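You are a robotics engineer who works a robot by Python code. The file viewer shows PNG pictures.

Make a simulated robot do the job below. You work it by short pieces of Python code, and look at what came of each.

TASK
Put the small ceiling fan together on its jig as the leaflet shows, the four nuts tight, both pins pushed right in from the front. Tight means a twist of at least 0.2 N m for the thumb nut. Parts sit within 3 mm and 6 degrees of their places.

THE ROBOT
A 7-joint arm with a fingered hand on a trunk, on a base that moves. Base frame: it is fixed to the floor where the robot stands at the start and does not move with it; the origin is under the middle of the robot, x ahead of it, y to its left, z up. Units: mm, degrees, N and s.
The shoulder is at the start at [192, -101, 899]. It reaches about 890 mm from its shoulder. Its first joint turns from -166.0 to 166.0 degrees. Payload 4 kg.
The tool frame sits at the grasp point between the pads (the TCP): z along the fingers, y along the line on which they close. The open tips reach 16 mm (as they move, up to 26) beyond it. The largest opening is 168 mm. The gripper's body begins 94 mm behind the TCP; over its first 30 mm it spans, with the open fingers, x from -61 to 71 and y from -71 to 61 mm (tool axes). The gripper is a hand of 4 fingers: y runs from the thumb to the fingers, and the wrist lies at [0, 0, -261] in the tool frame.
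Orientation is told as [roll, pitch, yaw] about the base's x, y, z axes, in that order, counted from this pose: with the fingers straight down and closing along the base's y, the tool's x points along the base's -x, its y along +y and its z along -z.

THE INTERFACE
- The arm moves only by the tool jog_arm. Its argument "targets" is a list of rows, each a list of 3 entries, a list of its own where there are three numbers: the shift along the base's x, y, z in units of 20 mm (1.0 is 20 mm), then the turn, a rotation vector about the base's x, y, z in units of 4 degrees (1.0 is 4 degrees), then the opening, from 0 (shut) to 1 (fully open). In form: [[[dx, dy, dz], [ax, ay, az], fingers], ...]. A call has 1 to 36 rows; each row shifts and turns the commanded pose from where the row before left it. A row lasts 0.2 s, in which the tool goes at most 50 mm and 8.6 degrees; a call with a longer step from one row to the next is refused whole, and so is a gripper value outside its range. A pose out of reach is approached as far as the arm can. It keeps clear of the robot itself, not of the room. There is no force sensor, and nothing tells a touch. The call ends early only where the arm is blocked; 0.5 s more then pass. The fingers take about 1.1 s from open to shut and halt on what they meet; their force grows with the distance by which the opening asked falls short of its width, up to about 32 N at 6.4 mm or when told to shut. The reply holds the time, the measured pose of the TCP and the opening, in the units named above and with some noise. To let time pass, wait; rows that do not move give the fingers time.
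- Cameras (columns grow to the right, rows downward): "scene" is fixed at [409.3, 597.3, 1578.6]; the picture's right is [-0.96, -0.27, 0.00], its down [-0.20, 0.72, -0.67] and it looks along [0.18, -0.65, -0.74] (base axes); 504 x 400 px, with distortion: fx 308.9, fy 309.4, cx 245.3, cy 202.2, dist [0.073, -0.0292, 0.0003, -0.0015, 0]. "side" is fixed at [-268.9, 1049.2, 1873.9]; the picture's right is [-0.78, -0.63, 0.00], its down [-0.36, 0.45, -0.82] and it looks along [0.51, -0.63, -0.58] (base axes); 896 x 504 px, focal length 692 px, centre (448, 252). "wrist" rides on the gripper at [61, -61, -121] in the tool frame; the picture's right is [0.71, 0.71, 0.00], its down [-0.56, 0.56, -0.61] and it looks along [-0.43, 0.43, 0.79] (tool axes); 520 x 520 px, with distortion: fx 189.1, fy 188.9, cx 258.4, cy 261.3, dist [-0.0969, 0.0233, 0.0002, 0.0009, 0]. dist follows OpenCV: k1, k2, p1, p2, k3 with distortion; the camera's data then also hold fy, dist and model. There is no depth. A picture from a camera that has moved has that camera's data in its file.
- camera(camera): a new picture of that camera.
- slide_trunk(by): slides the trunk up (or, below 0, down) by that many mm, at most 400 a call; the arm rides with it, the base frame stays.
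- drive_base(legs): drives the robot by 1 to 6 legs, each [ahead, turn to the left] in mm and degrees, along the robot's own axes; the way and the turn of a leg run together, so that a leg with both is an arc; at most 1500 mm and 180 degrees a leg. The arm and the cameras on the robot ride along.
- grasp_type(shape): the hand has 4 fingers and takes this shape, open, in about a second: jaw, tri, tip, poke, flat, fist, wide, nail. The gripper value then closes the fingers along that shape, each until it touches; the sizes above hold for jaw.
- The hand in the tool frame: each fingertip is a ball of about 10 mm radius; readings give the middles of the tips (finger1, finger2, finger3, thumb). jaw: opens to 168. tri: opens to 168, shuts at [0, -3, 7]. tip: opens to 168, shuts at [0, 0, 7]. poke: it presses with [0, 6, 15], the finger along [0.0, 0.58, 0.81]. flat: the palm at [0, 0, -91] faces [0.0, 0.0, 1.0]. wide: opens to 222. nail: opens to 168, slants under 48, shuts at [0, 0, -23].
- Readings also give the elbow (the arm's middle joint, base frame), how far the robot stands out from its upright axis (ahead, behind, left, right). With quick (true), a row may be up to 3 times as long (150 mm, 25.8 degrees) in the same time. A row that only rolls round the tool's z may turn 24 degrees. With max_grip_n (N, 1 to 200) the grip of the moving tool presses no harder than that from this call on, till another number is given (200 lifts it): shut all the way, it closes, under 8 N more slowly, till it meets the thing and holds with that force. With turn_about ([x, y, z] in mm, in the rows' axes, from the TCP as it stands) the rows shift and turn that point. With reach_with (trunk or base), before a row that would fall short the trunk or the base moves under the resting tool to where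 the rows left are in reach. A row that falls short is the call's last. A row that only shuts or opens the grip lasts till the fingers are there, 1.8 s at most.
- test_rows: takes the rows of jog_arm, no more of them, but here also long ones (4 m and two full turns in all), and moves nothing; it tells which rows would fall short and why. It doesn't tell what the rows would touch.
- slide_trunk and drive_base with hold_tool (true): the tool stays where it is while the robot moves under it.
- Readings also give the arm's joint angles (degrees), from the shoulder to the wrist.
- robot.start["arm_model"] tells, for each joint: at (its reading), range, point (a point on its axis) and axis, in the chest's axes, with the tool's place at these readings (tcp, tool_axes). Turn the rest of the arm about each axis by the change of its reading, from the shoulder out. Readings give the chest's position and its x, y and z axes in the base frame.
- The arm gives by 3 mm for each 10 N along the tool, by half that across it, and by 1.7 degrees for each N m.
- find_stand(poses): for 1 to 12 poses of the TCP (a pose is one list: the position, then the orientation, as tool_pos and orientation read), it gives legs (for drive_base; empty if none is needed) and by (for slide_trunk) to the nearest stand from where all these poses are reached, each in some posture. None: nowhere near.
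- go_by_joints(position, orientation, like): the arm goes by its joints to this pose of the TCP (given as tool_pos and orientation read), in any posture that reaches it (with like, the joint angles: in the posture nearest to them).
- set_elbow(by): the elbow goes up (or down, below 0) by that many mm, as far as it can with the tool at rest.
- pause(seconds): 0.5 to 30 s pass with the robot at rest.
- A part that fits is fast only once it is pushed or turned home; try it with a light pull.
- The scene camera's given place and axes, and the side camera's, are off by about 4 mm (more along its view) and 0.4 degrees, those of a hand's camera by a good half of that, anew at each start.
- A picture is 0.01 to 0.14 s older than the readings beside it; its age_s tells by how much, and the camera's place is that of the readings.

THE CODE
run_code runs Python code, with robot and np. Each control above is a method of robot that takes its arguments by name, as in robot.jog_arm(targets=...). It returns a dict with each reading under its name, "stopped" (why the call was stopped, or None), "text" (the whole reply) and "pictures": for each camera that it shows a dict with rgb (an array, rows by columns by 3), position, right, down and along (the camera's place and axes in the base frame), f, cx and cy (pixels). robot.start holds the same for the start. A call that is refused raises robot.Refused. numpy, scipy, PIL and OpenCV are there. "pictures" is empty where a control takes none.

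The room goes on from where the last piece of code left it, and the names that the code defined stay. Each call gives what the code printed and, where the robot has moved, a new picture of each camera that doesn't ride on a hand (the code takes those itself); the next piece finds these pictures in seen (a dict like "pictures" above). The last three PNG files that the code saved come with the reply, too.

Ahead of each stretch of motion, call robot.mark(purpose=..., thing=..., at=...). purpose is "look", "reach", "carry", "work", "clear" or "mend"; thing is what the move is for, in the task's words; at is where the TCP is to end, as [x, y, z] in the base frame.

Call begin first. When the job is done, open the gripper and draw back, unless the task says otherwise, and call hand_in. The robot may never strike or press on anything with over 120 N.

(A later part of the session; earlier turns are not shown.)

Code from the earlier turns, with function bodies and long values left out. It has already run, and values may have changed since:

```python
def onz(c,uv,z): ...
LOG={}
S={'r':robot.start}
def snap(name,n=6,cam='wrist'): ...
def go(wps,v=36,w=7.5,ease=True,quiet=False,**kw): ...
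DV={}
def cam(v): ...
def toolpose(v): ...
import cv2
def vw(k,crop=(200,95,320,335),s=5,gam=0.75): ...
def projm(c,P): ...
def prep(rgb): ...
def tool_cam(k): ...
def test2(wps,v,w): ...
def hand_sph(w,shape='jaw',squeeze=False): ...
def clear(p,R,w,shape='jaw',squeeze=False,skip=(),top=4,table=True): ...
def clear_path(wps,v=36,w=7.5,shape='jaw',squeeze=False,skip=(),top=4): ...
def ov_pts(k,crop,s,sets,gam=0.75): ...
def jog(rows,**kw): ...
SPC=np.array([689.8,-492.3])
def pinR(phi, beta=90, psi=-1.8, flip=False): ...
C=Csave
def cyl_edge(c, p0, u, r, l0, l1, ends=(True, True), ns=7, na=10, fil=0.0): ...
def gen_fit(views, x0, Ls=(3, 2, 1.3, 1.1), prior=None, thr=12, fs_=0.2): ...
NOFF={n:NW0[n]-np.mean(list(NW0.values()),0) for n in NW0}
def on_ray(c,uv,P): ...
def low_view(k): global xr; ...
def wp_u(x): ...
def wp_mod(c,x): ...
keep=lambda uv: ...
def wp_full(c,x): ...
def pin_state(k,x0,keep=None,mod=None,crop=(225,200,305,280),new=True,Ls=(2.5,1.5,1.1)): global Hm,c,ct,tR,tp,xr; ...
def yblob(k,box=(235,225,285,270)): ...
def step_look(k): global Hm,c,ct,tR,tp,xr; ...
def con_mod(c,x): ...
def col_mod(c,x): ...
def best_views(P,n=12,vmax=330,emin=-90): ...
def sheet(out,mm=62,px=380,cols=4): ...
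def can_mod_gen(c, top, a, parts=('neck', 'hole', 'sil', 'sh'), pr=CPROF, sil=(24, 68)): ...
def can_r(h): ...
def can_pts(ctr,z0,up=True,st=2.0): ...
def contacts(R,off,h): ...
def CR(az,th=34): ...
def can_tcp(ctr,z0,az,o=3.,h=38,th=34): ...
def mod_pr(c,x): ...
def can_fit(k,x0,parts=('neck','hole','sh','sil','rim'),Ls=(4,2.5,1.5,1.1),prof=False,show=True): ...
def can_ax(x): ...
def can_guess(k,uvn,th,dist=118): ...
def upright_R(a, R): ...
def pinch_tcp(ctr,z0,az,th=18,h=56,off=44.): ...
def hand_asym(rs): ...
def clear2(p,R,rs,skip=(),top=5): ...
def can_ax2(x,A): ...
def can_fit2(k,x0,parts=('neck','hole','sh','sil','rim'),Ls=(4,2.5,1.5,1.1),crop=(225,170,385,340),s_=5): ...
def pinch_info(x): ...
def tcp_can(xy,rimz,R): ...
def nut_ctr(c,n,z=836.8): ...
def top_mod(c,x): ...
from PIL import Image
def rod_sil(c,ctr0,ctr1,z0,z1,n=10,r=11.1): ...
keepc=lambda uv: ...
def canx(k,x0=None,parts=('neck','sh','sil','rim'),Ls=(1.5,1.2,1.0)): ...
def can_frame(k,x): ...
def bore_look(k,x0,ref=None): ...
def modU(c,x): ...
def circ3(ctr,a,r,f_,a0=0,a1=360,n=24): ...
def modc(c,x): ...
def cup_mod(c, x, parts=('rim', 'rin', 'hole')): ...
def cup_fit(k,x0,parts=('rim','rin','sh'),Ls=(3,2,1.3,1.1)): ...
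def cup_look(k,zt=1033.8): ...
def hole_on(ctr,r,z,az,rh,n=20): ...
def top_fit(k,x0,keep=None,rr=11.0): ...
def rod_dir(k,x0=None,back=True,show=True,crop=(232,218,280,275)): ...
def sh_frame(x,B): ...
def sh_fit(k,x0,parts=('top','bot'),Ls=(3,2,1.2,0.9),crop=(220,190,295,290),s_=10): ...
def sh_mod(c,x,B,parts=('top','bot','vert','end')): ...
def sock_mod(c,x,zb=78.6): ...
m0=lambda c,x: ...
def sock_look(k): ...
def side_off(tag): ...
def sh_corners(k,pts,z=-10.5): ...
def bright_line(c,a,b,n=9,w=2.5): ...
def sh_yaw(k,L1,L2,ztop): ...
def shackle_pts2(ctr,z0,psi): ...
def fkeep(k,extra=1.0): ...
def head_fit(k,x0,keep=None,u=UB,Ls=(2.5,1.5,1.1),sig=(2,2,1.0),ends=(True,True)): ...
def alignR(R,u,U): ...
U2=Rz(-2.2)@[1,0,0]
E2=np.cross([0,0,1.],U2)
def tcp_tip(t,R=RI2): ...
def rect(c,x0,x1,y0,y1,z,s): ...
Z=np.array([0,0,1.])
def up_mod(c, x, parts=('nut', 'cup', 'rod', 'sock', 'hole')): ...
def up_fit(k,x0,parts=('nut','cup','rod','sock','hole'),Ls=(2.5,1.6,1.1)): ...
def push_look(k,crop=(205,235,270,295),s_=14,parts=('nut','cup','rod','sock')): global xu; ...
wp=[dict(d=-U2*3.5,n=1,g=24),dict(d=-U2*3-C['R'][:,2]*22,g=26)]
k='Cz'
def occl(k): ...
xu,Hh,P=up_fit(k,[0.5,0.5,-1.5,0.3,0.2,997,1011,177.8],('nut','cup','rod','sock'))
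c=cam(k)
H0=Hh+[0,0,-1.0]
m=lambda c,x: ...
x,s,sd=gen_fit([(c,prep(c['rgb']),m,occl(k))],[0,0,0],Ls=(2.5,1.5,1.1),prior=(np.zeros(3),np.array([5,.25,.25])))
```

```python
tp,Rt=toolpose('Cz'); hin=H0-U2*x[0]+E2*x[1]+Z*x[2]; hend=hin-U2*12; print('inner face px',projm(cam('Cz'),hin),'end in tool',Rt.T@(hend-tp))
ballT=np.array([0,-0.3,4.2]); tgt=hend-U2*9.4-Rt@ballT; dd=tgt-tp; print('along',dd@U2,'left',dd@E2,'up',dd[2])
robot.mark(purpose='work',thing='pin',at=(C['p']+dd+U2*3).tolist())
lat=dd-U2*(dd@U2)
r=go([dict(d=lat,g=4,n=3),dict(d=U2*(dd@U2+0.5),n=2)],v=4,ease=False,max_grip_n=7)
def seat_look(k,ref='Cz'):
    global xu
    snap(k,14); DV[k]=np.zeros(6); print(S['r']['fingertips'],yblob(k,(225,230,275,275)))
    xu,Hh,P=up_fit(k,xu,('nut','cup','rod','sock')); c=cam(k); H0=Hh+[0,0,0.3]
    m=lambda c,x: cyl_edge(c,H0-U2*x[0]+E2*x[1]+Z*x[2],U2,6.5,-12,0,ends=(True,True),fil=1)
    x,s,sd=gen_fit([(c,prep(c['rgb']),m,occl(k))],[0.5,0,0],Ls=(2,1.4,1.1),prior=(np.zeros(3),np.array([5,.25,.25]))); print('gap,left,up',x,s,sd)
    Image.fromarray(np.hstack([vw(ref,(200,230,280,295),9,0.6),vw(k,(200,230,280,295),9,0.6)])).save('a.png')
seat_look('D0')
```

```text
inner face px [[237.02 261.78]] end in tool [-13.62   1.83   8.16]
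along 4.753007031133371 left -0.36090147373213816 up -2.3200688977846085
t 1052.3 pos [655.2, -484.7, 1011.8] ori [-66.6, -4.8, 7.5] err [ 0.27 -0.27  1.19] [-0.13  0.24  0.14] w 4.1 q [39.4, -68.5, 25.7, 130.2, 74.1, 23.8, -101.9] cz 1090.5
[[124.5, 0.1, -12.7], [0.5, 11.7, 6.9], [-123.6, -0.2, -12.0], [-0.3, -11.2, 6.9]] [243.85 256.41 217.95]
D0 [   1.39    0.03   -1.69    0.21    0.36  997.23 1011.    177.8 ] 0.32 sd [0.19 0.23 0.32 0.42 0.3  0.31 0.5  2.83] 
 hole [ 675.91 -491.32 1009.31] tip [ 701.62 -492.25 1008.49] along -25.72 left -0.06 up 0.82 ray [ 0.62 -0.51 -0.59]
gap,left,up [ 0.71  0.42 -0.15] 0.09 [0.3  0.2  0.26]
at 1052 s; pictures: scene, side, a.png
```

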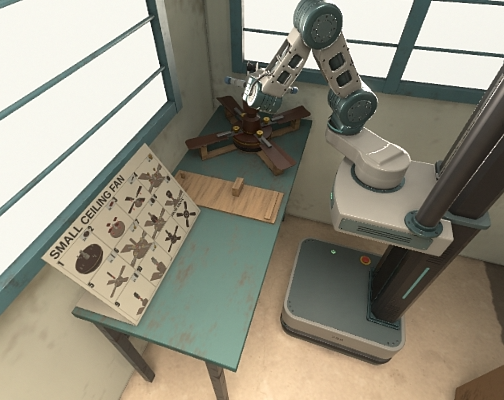

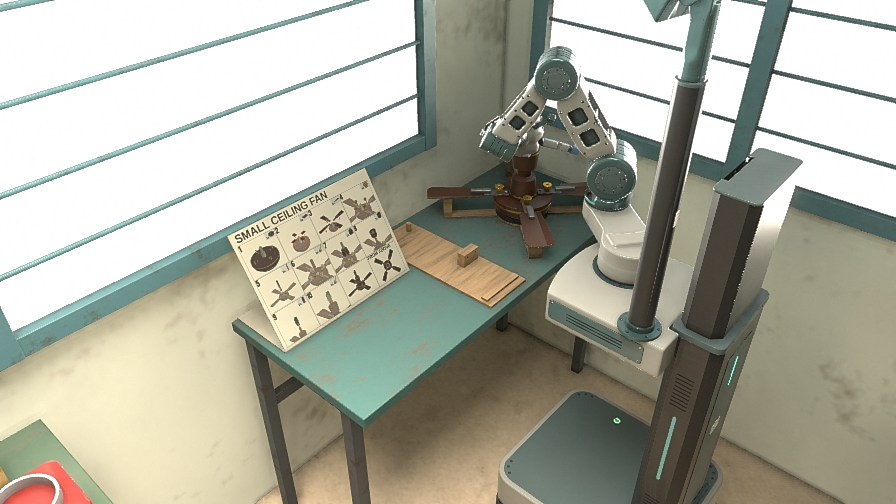

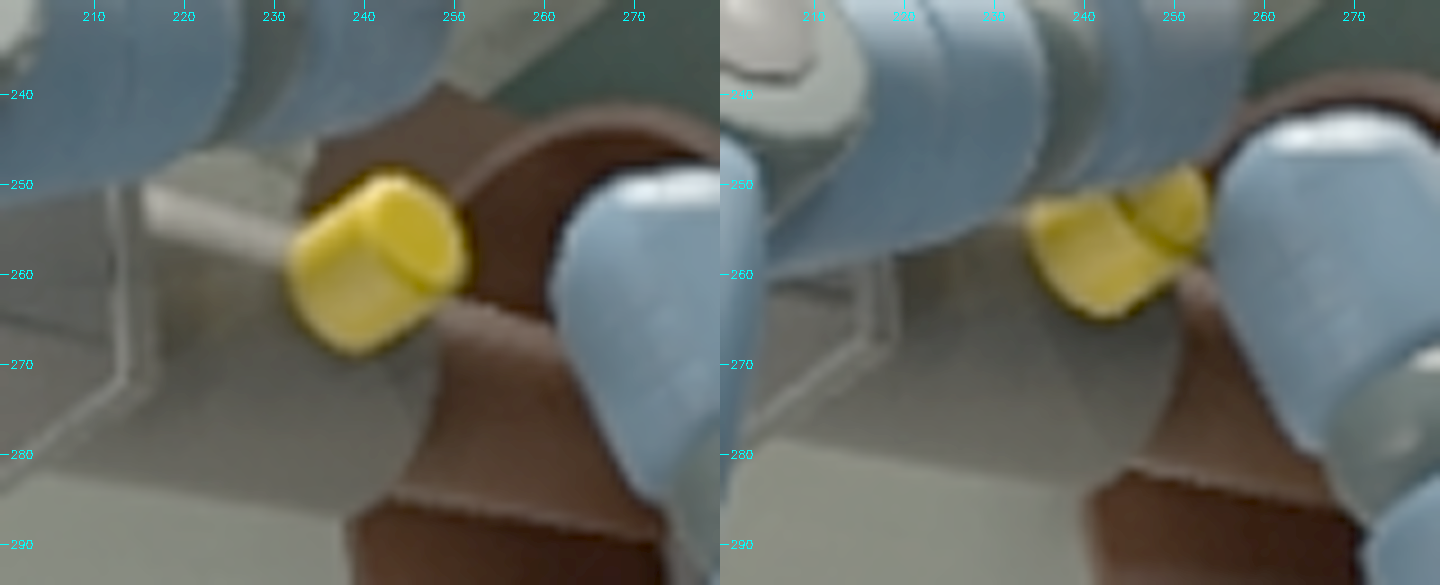

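```python
r=go([dict(d=U2*3.0+[0,0,0.5],n=2)],v=4,ease=False)
seat_look('D1','D0')
```

```text
t 1053.0 pos [658.5, -483.9, 1011.6] ori [-66.6, -4.8, 7.6] err [0.57 0.65 0.49] [-0.13  0.24  0.24] w 4.2 q [39.1, -67.8, 26.2, 129.3, 74.2, 23.6, -102.5] cz 1090.5
[[123.8, -0.2, -12.8], [0.5, 11.7, 6.9], [-123.7, 0.2, -12.7], [-0.3, -11.2, 6.9]] [244.51 255.8  198.83]
D1 [   0.75    0.04   -0.14    1.11    0.99  998.88 1011.    177.8 ] 0.45 sd [0.28 0.34 0.51 0.65 0.42 0.51 0.71 4.03] 
 hole [ 676.18 -490.67 1010.86] tip [ 704.91 -491.7  1010.54] along -28.75 left -0.08 up 0.32 ray [ 0.61 -0.52 -0.6 ]
gap,left,up [-1.72 -0.13  0.05] 0.11 [0.24 0.16 0.21]
at 1053 s; pictures: scene, side, a.png
```

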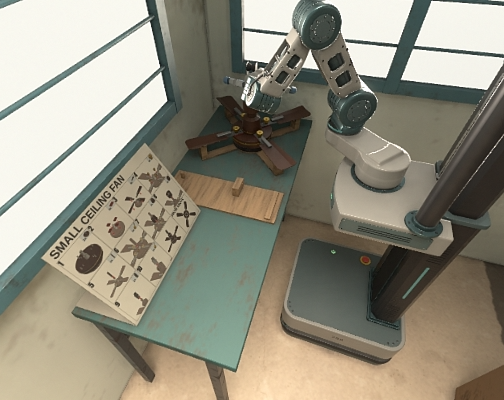

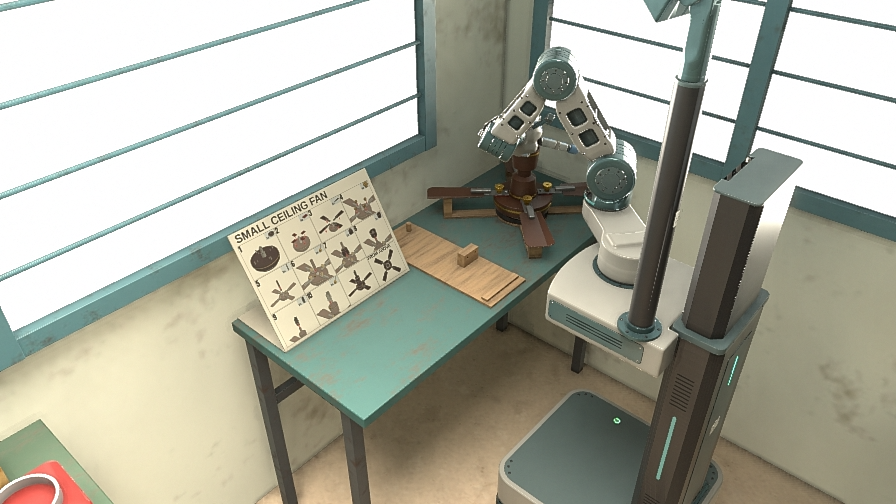

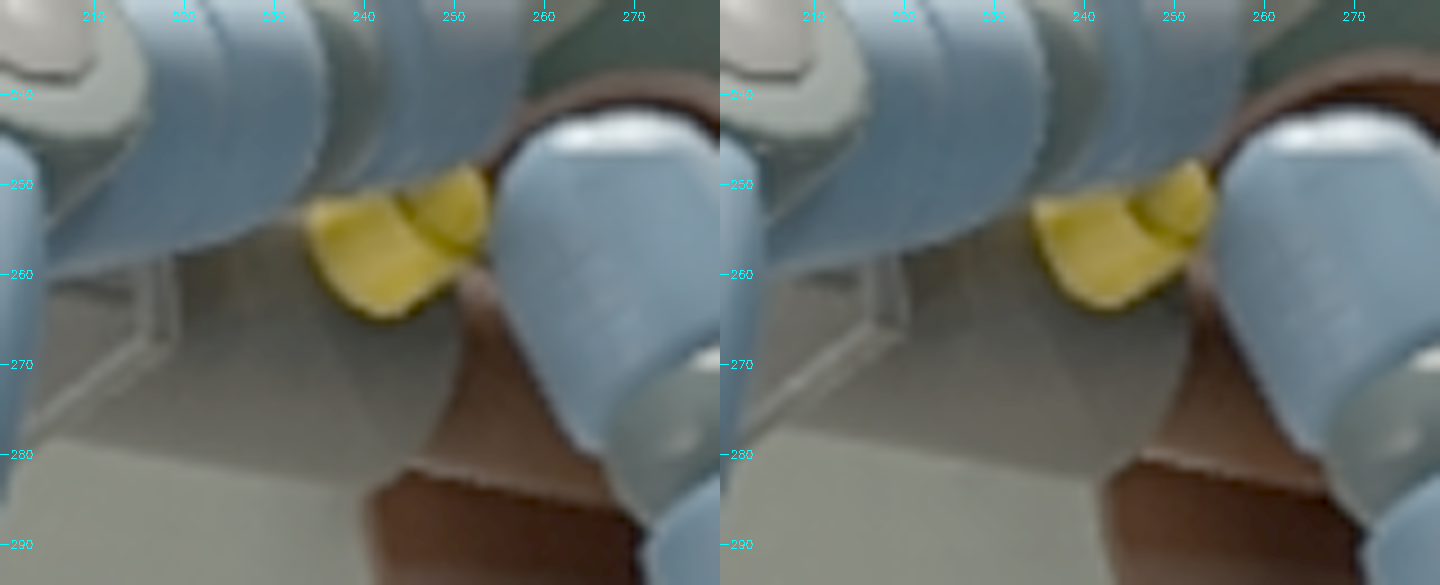

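```python
pE=np.array([650,-330,1060.])
robot.mark(purpose='clear',thing='pin',at=pE.tolist())
RE=pinR(-50,80,-2)
wp1=[dict(d=-U2*9,v=5),dict(d=-U2*2-C['R'][:,2]*45,g=30,v=18)]
wp2=[dict(p=pE,R=RE,g=168)]
print(clear_path(wp1+wp2,28,6,'tip',skip=('pin1',),top=4)); test2(wp1+wp2,28,6); print(clear(pE,RE,168,'tip',top=4))
r=go(wp1,v=18,ease=False)
k='D2'; snap(k,16); DV[k]=np.zeros(6)
Image.fromarray(vw(k,(110,150,370,340),5,0.65)).save('a.png')
```

```text
(10, [(6.0, 'shackle', 'th', 0), (11.4, 'rod', 'f2', 0), (14.1, 'canU', 'f2', 0), (92.4, 'canL', 'f2', 0)])
10 rows
every row is in reach
fingertips at the last pose, as now bent (base frame): [[526.0, -334.0, 1054.0], [651.0, -328.0, 1046.0], [771.0, -308.0, 1082.0], [651.0, -343.0, 1064.0]]
[(83.9, 'shackle', 'th'), (120.1, 'rod', 'th'), (162.9, 'canU', 'th'), (164.9, 'frame', 'f3')]
t 1054.4 pos [639.6, -445.1, 1027.7] ori [-66.6, -4.8, 7.6] err [-0.49 -1.7  -1.28] [-0.13  0.24  0.24] w 29.7 q [34.6, -71.9, 21.4, 133.4, 77.0, 31.3, -100.9] cz 1090.5
at 1054 s; pictures: scene, side, a.png
```

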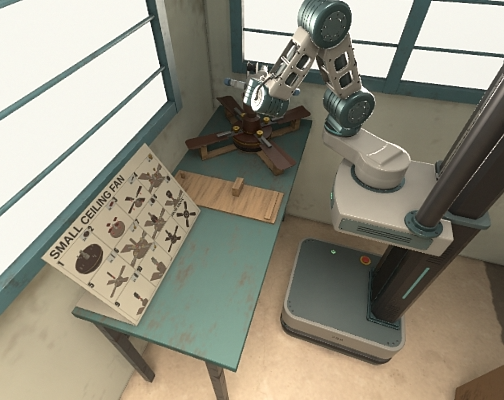

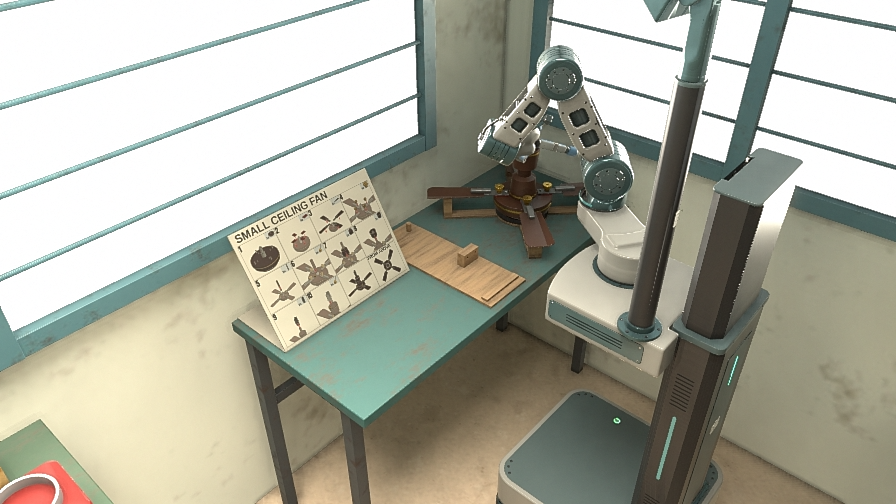

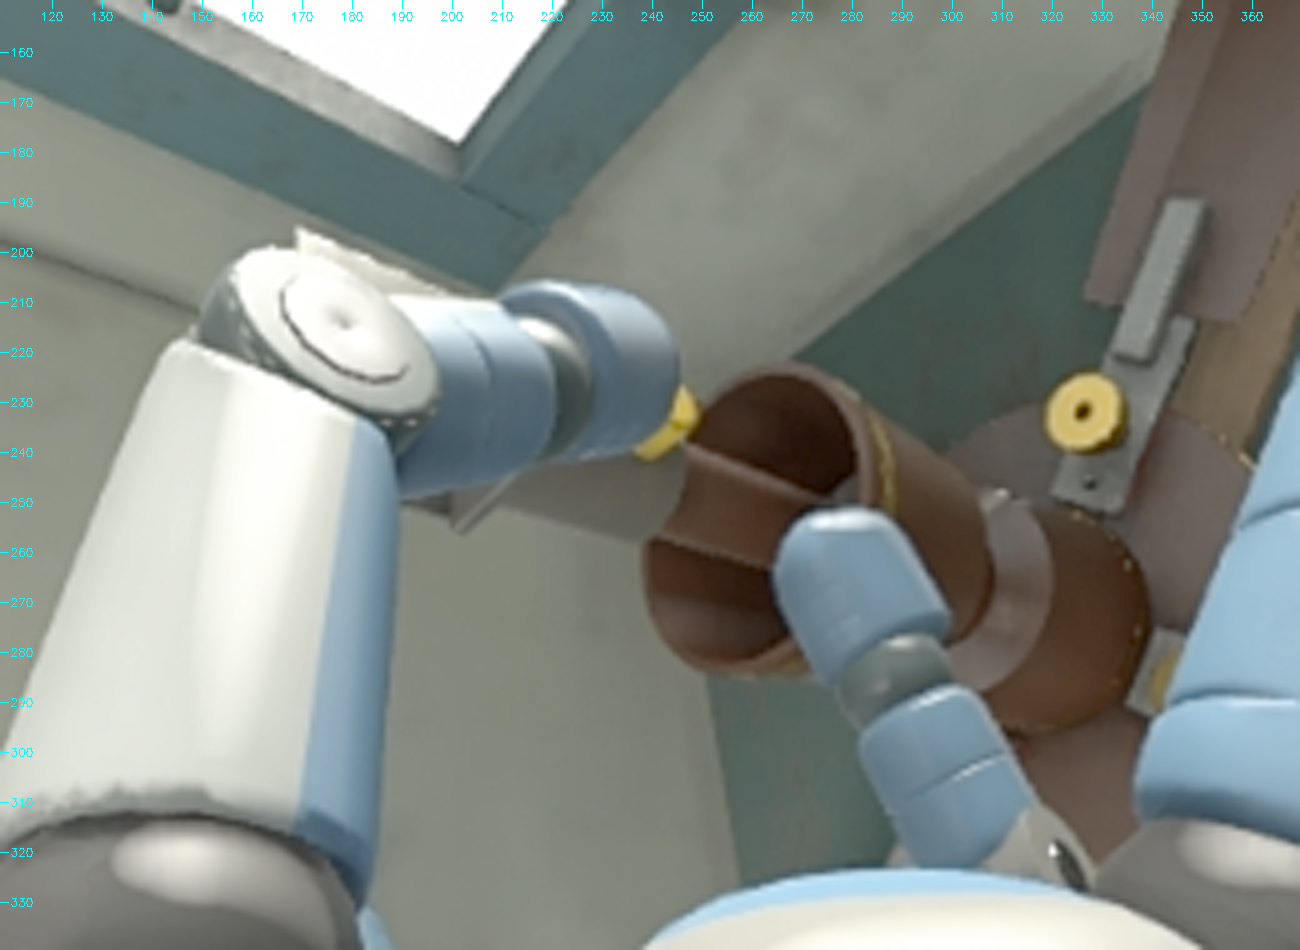

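```python
pE=np.array([725,-315,1050.]); RE=pinR(-55,84,-2)
robot.mark(purpose='clear',thing='fan',at=pE.tolist())
wp2=[dict(p=[655,-385,1040],g=70),dict(p=pE,R=RE,g=168)]
cl=clear_path(wp2,28,6,'tip',skip=('pin1',),top=4); print(cl); test2(wp2,28,6)
if cl[1][0][0]>20:
    r=go(wp2,v=28,w=6)
    k='D3'; snap(k,24); DV[k]=np.zeros(6)
    Image.fromarray(cv2.resize((255*(LOG[k]['rgb']/255.)**0.7).astype('uint8'),None,fx=2,fy=2,interpolation=cv2.INTER_CUBIC)).save('a.png')
    u=projm(cam(k),np.r_[SPC,1011])[0].astype(int); Image.fromarray(vw(k,(u[0]-50,u[1]-35,u[0]+50,u[1]+35),12,0.6)).save('b.png')
```

```text
(7, [(29.3, 'shackle', 'th', 0), (40.5, 'canU', 'f2', 0), (42.9, 'rod', 'th', 0), (93.3, 'frame', 'f3', 6)])
7 rows
every row is in reach
fingertips at the last pose, as now bent (base frame): [[601.0, -312.0, 1049.0], [726.0, -306.0, 1025.0], [848.0, -298.0, 1065.0], [725.0, -335.0, 1065.0]]
t 1056.4 pos [726.1, -316.7, 1049.9] ori [-54.8, -3.4, 3.1] err [ 1.1 -1.7 -0.1] [0.34 0.06 0.2 ] w 167.6 q [-1.3, -30.2, 23.6, 106.2, 81.1, 40.5, -125.2] cz 1089.4
at 1056 s; pictures: scene, side, a.png, b.png
```

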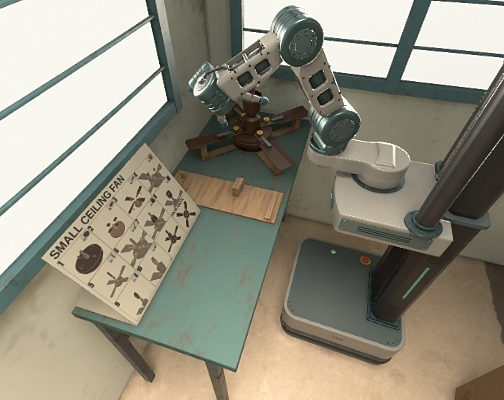

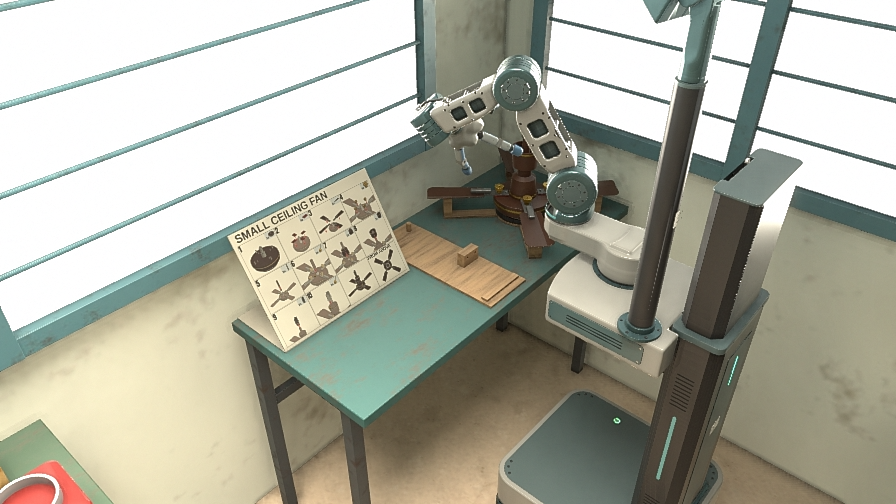

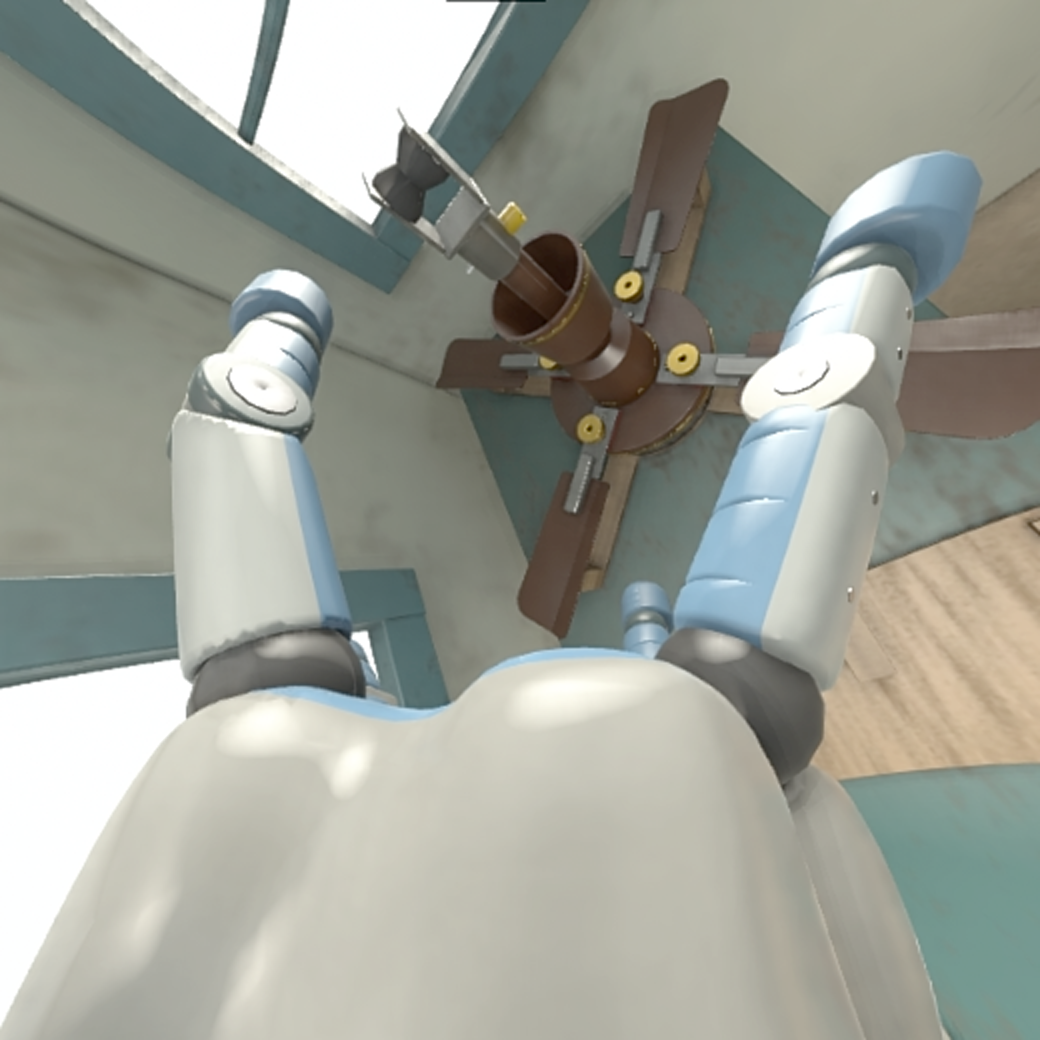

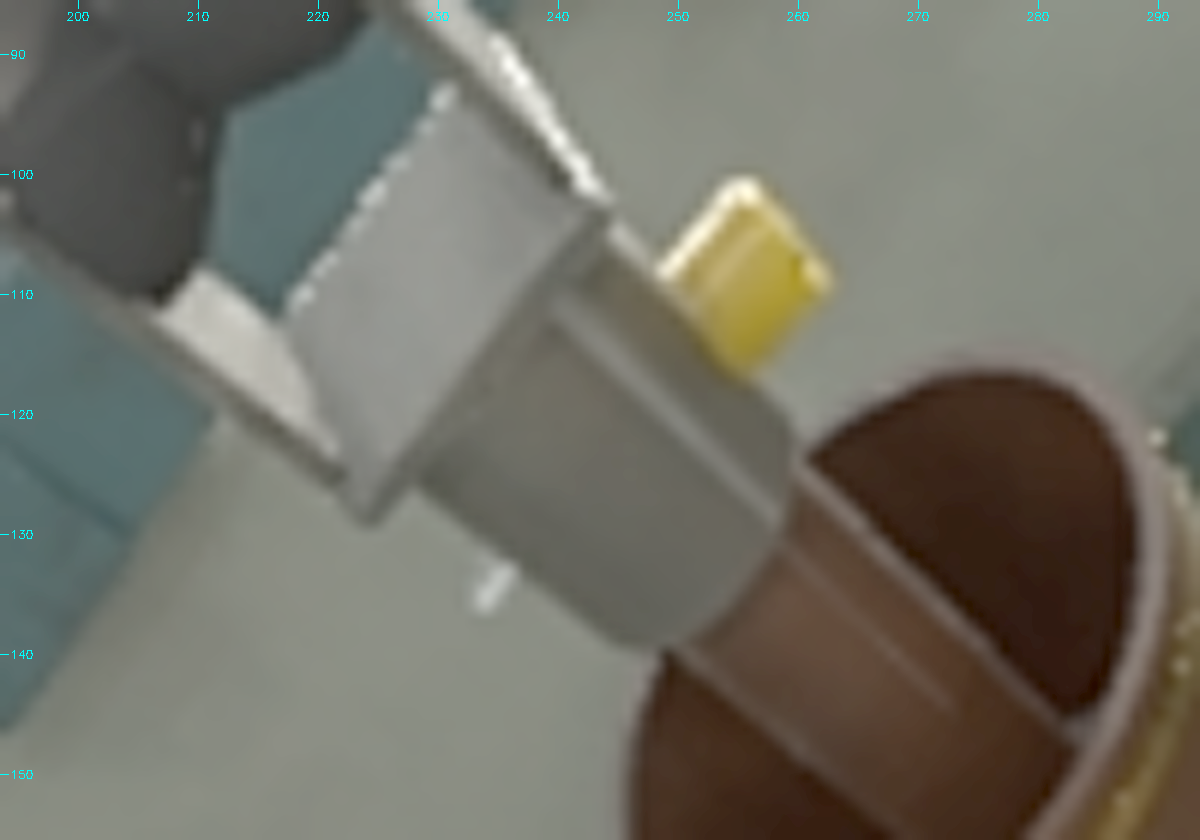

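```python
k='D3'; c=cam(k)
N={n:onz(c,nut_ctr(c,n),836.8)[:2] for n in ('NL','NR','FL')}; print({n:N[n]-NOFF[n] for n in N},'rotor',np.degrees(np.arctan2(*(N['NL']-N['NR'])[[1,0]]))-90)
o=np.mean([N[n]-NOFF[n] for n in N],0); f=c['position']-np.r_[o,0]
sets=[(circ3(np.r_[o,809],Z,41,f,-80,80,18)[0],(0,255,0)),(circ3(np.r_[o,869.7],Z,34.6,f,-80,80,14)[0],(0,255,0)),(circ3(np.r_[o,964.6],Z,41,f,0,360,30)[0],(0,255,255)),(circ3(np.r_[o,997.3],Z,15.4,f,-80,80,10)[0],(255,0,0))]
Image.fromarray(ov_pts(k,(230,95,380,245),7,sets,0.6)).save('a.png')
cs=snap('D3s',16,'scene'); cd=snap('D3d',16,'side')
a=cv2.resize(cd['rgb'][160:355,222:415],None,fx=6,fy=6,interpolation=cv2.INTER_CUBIC); Image.fromarray(a).save('b.png')
a=cv2.resize(cs['rgb'][60:240,160:330],None,fx=6,fy=6,interpolation=cv2.INTER_CUBIC); Image.fromarray(a).save('c.png')
```

```text
{'NL': array([ 690.69, -493.26]), 'NR': array([ 690.28, -493.7 ]), 'FL': array([ 690.63, -492.66])} rotor -2.0727263407044063
at 1056 s; pictures: a.png, b.png, c.png
```

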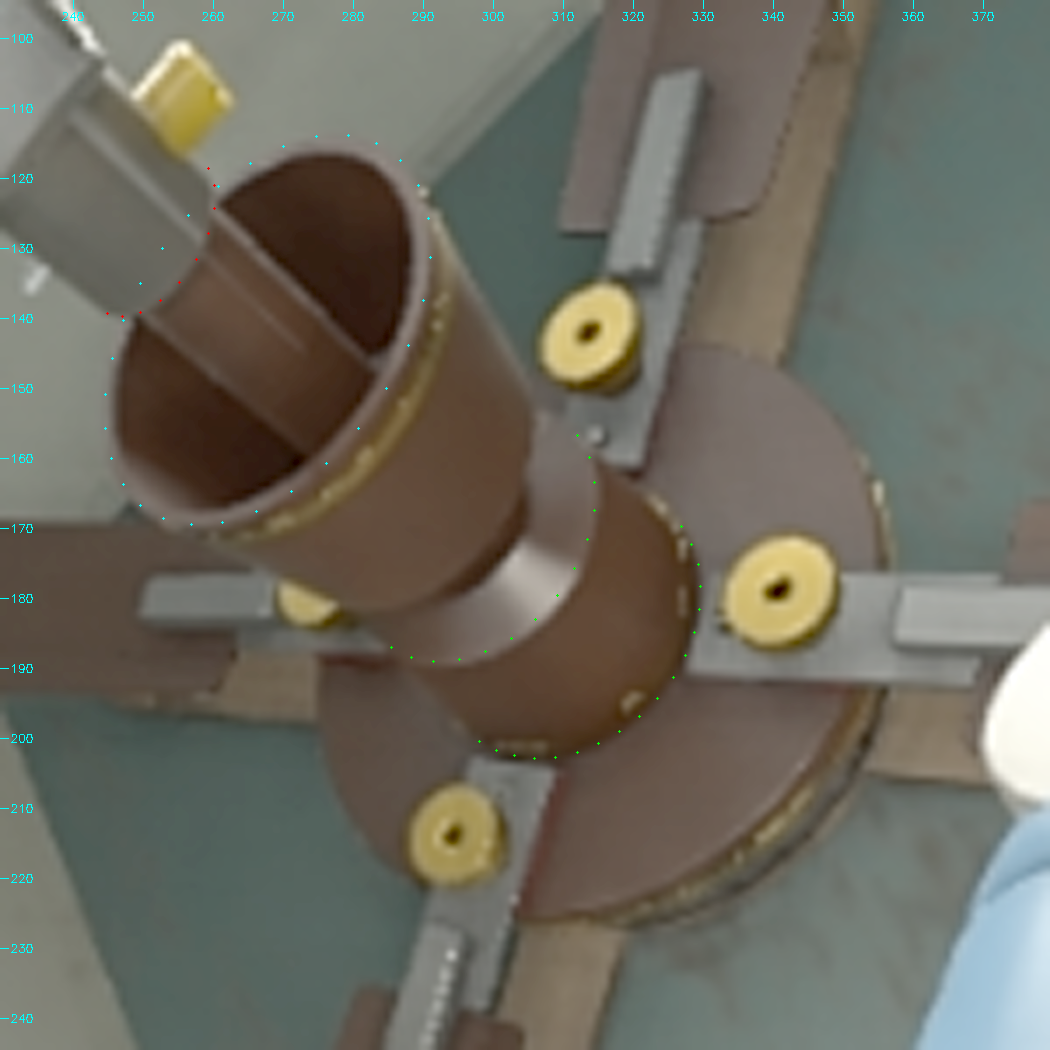

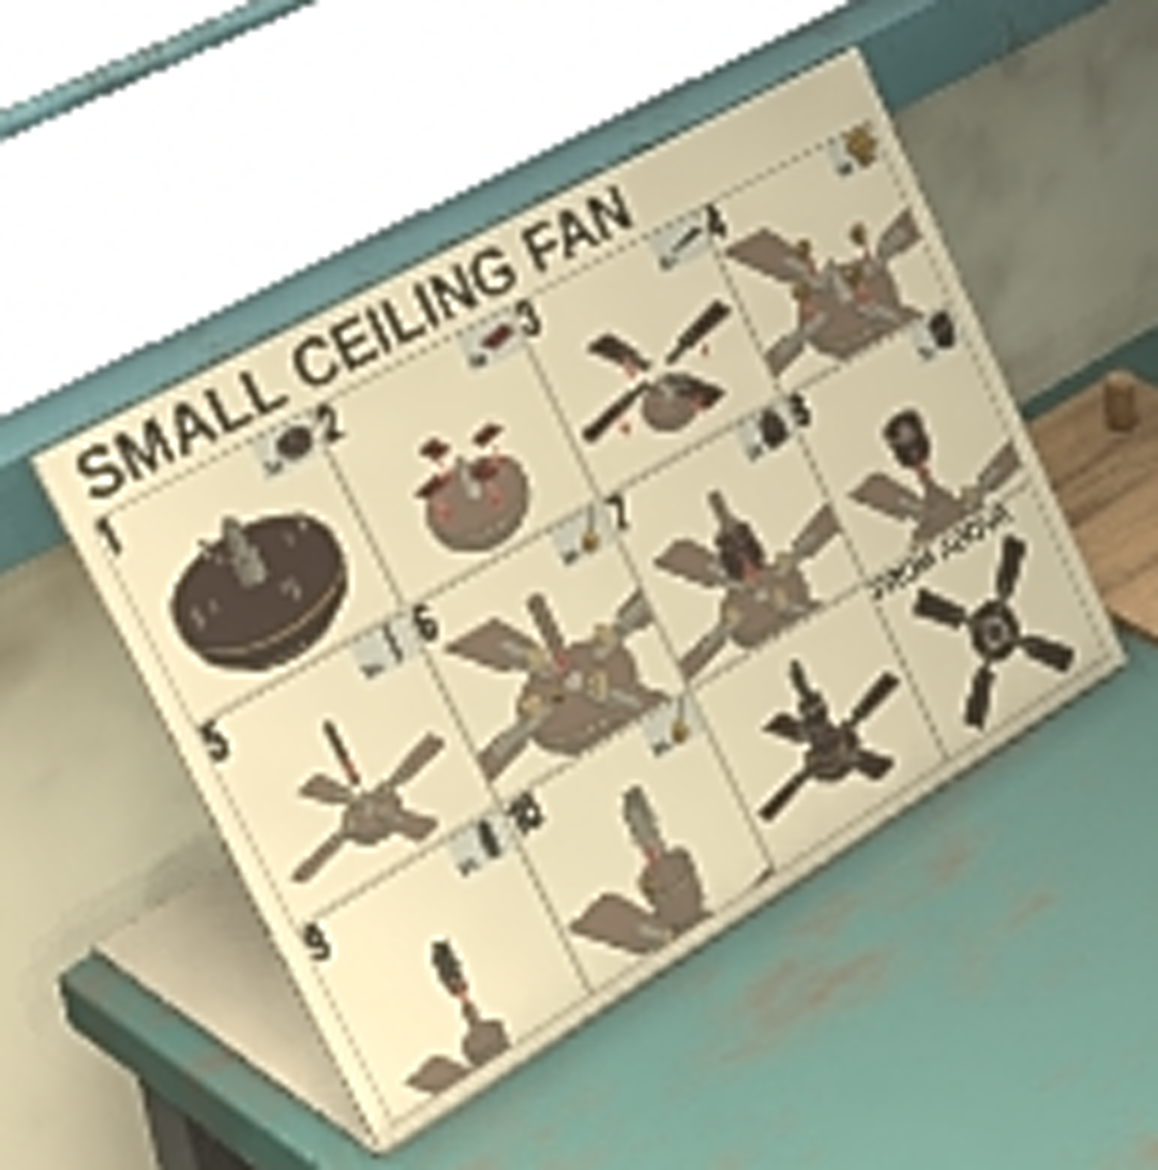

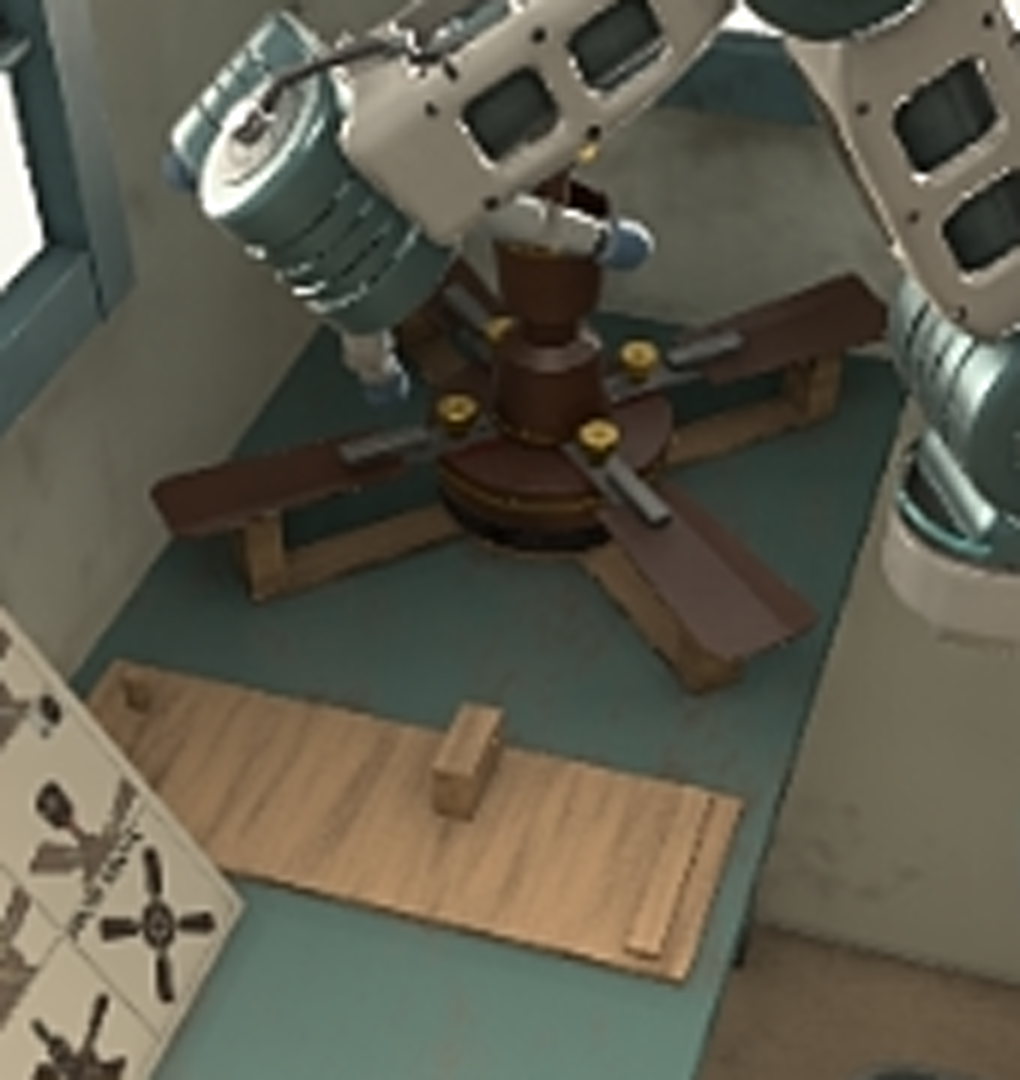

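Request:
hand_in()

```text
Handed in.
```

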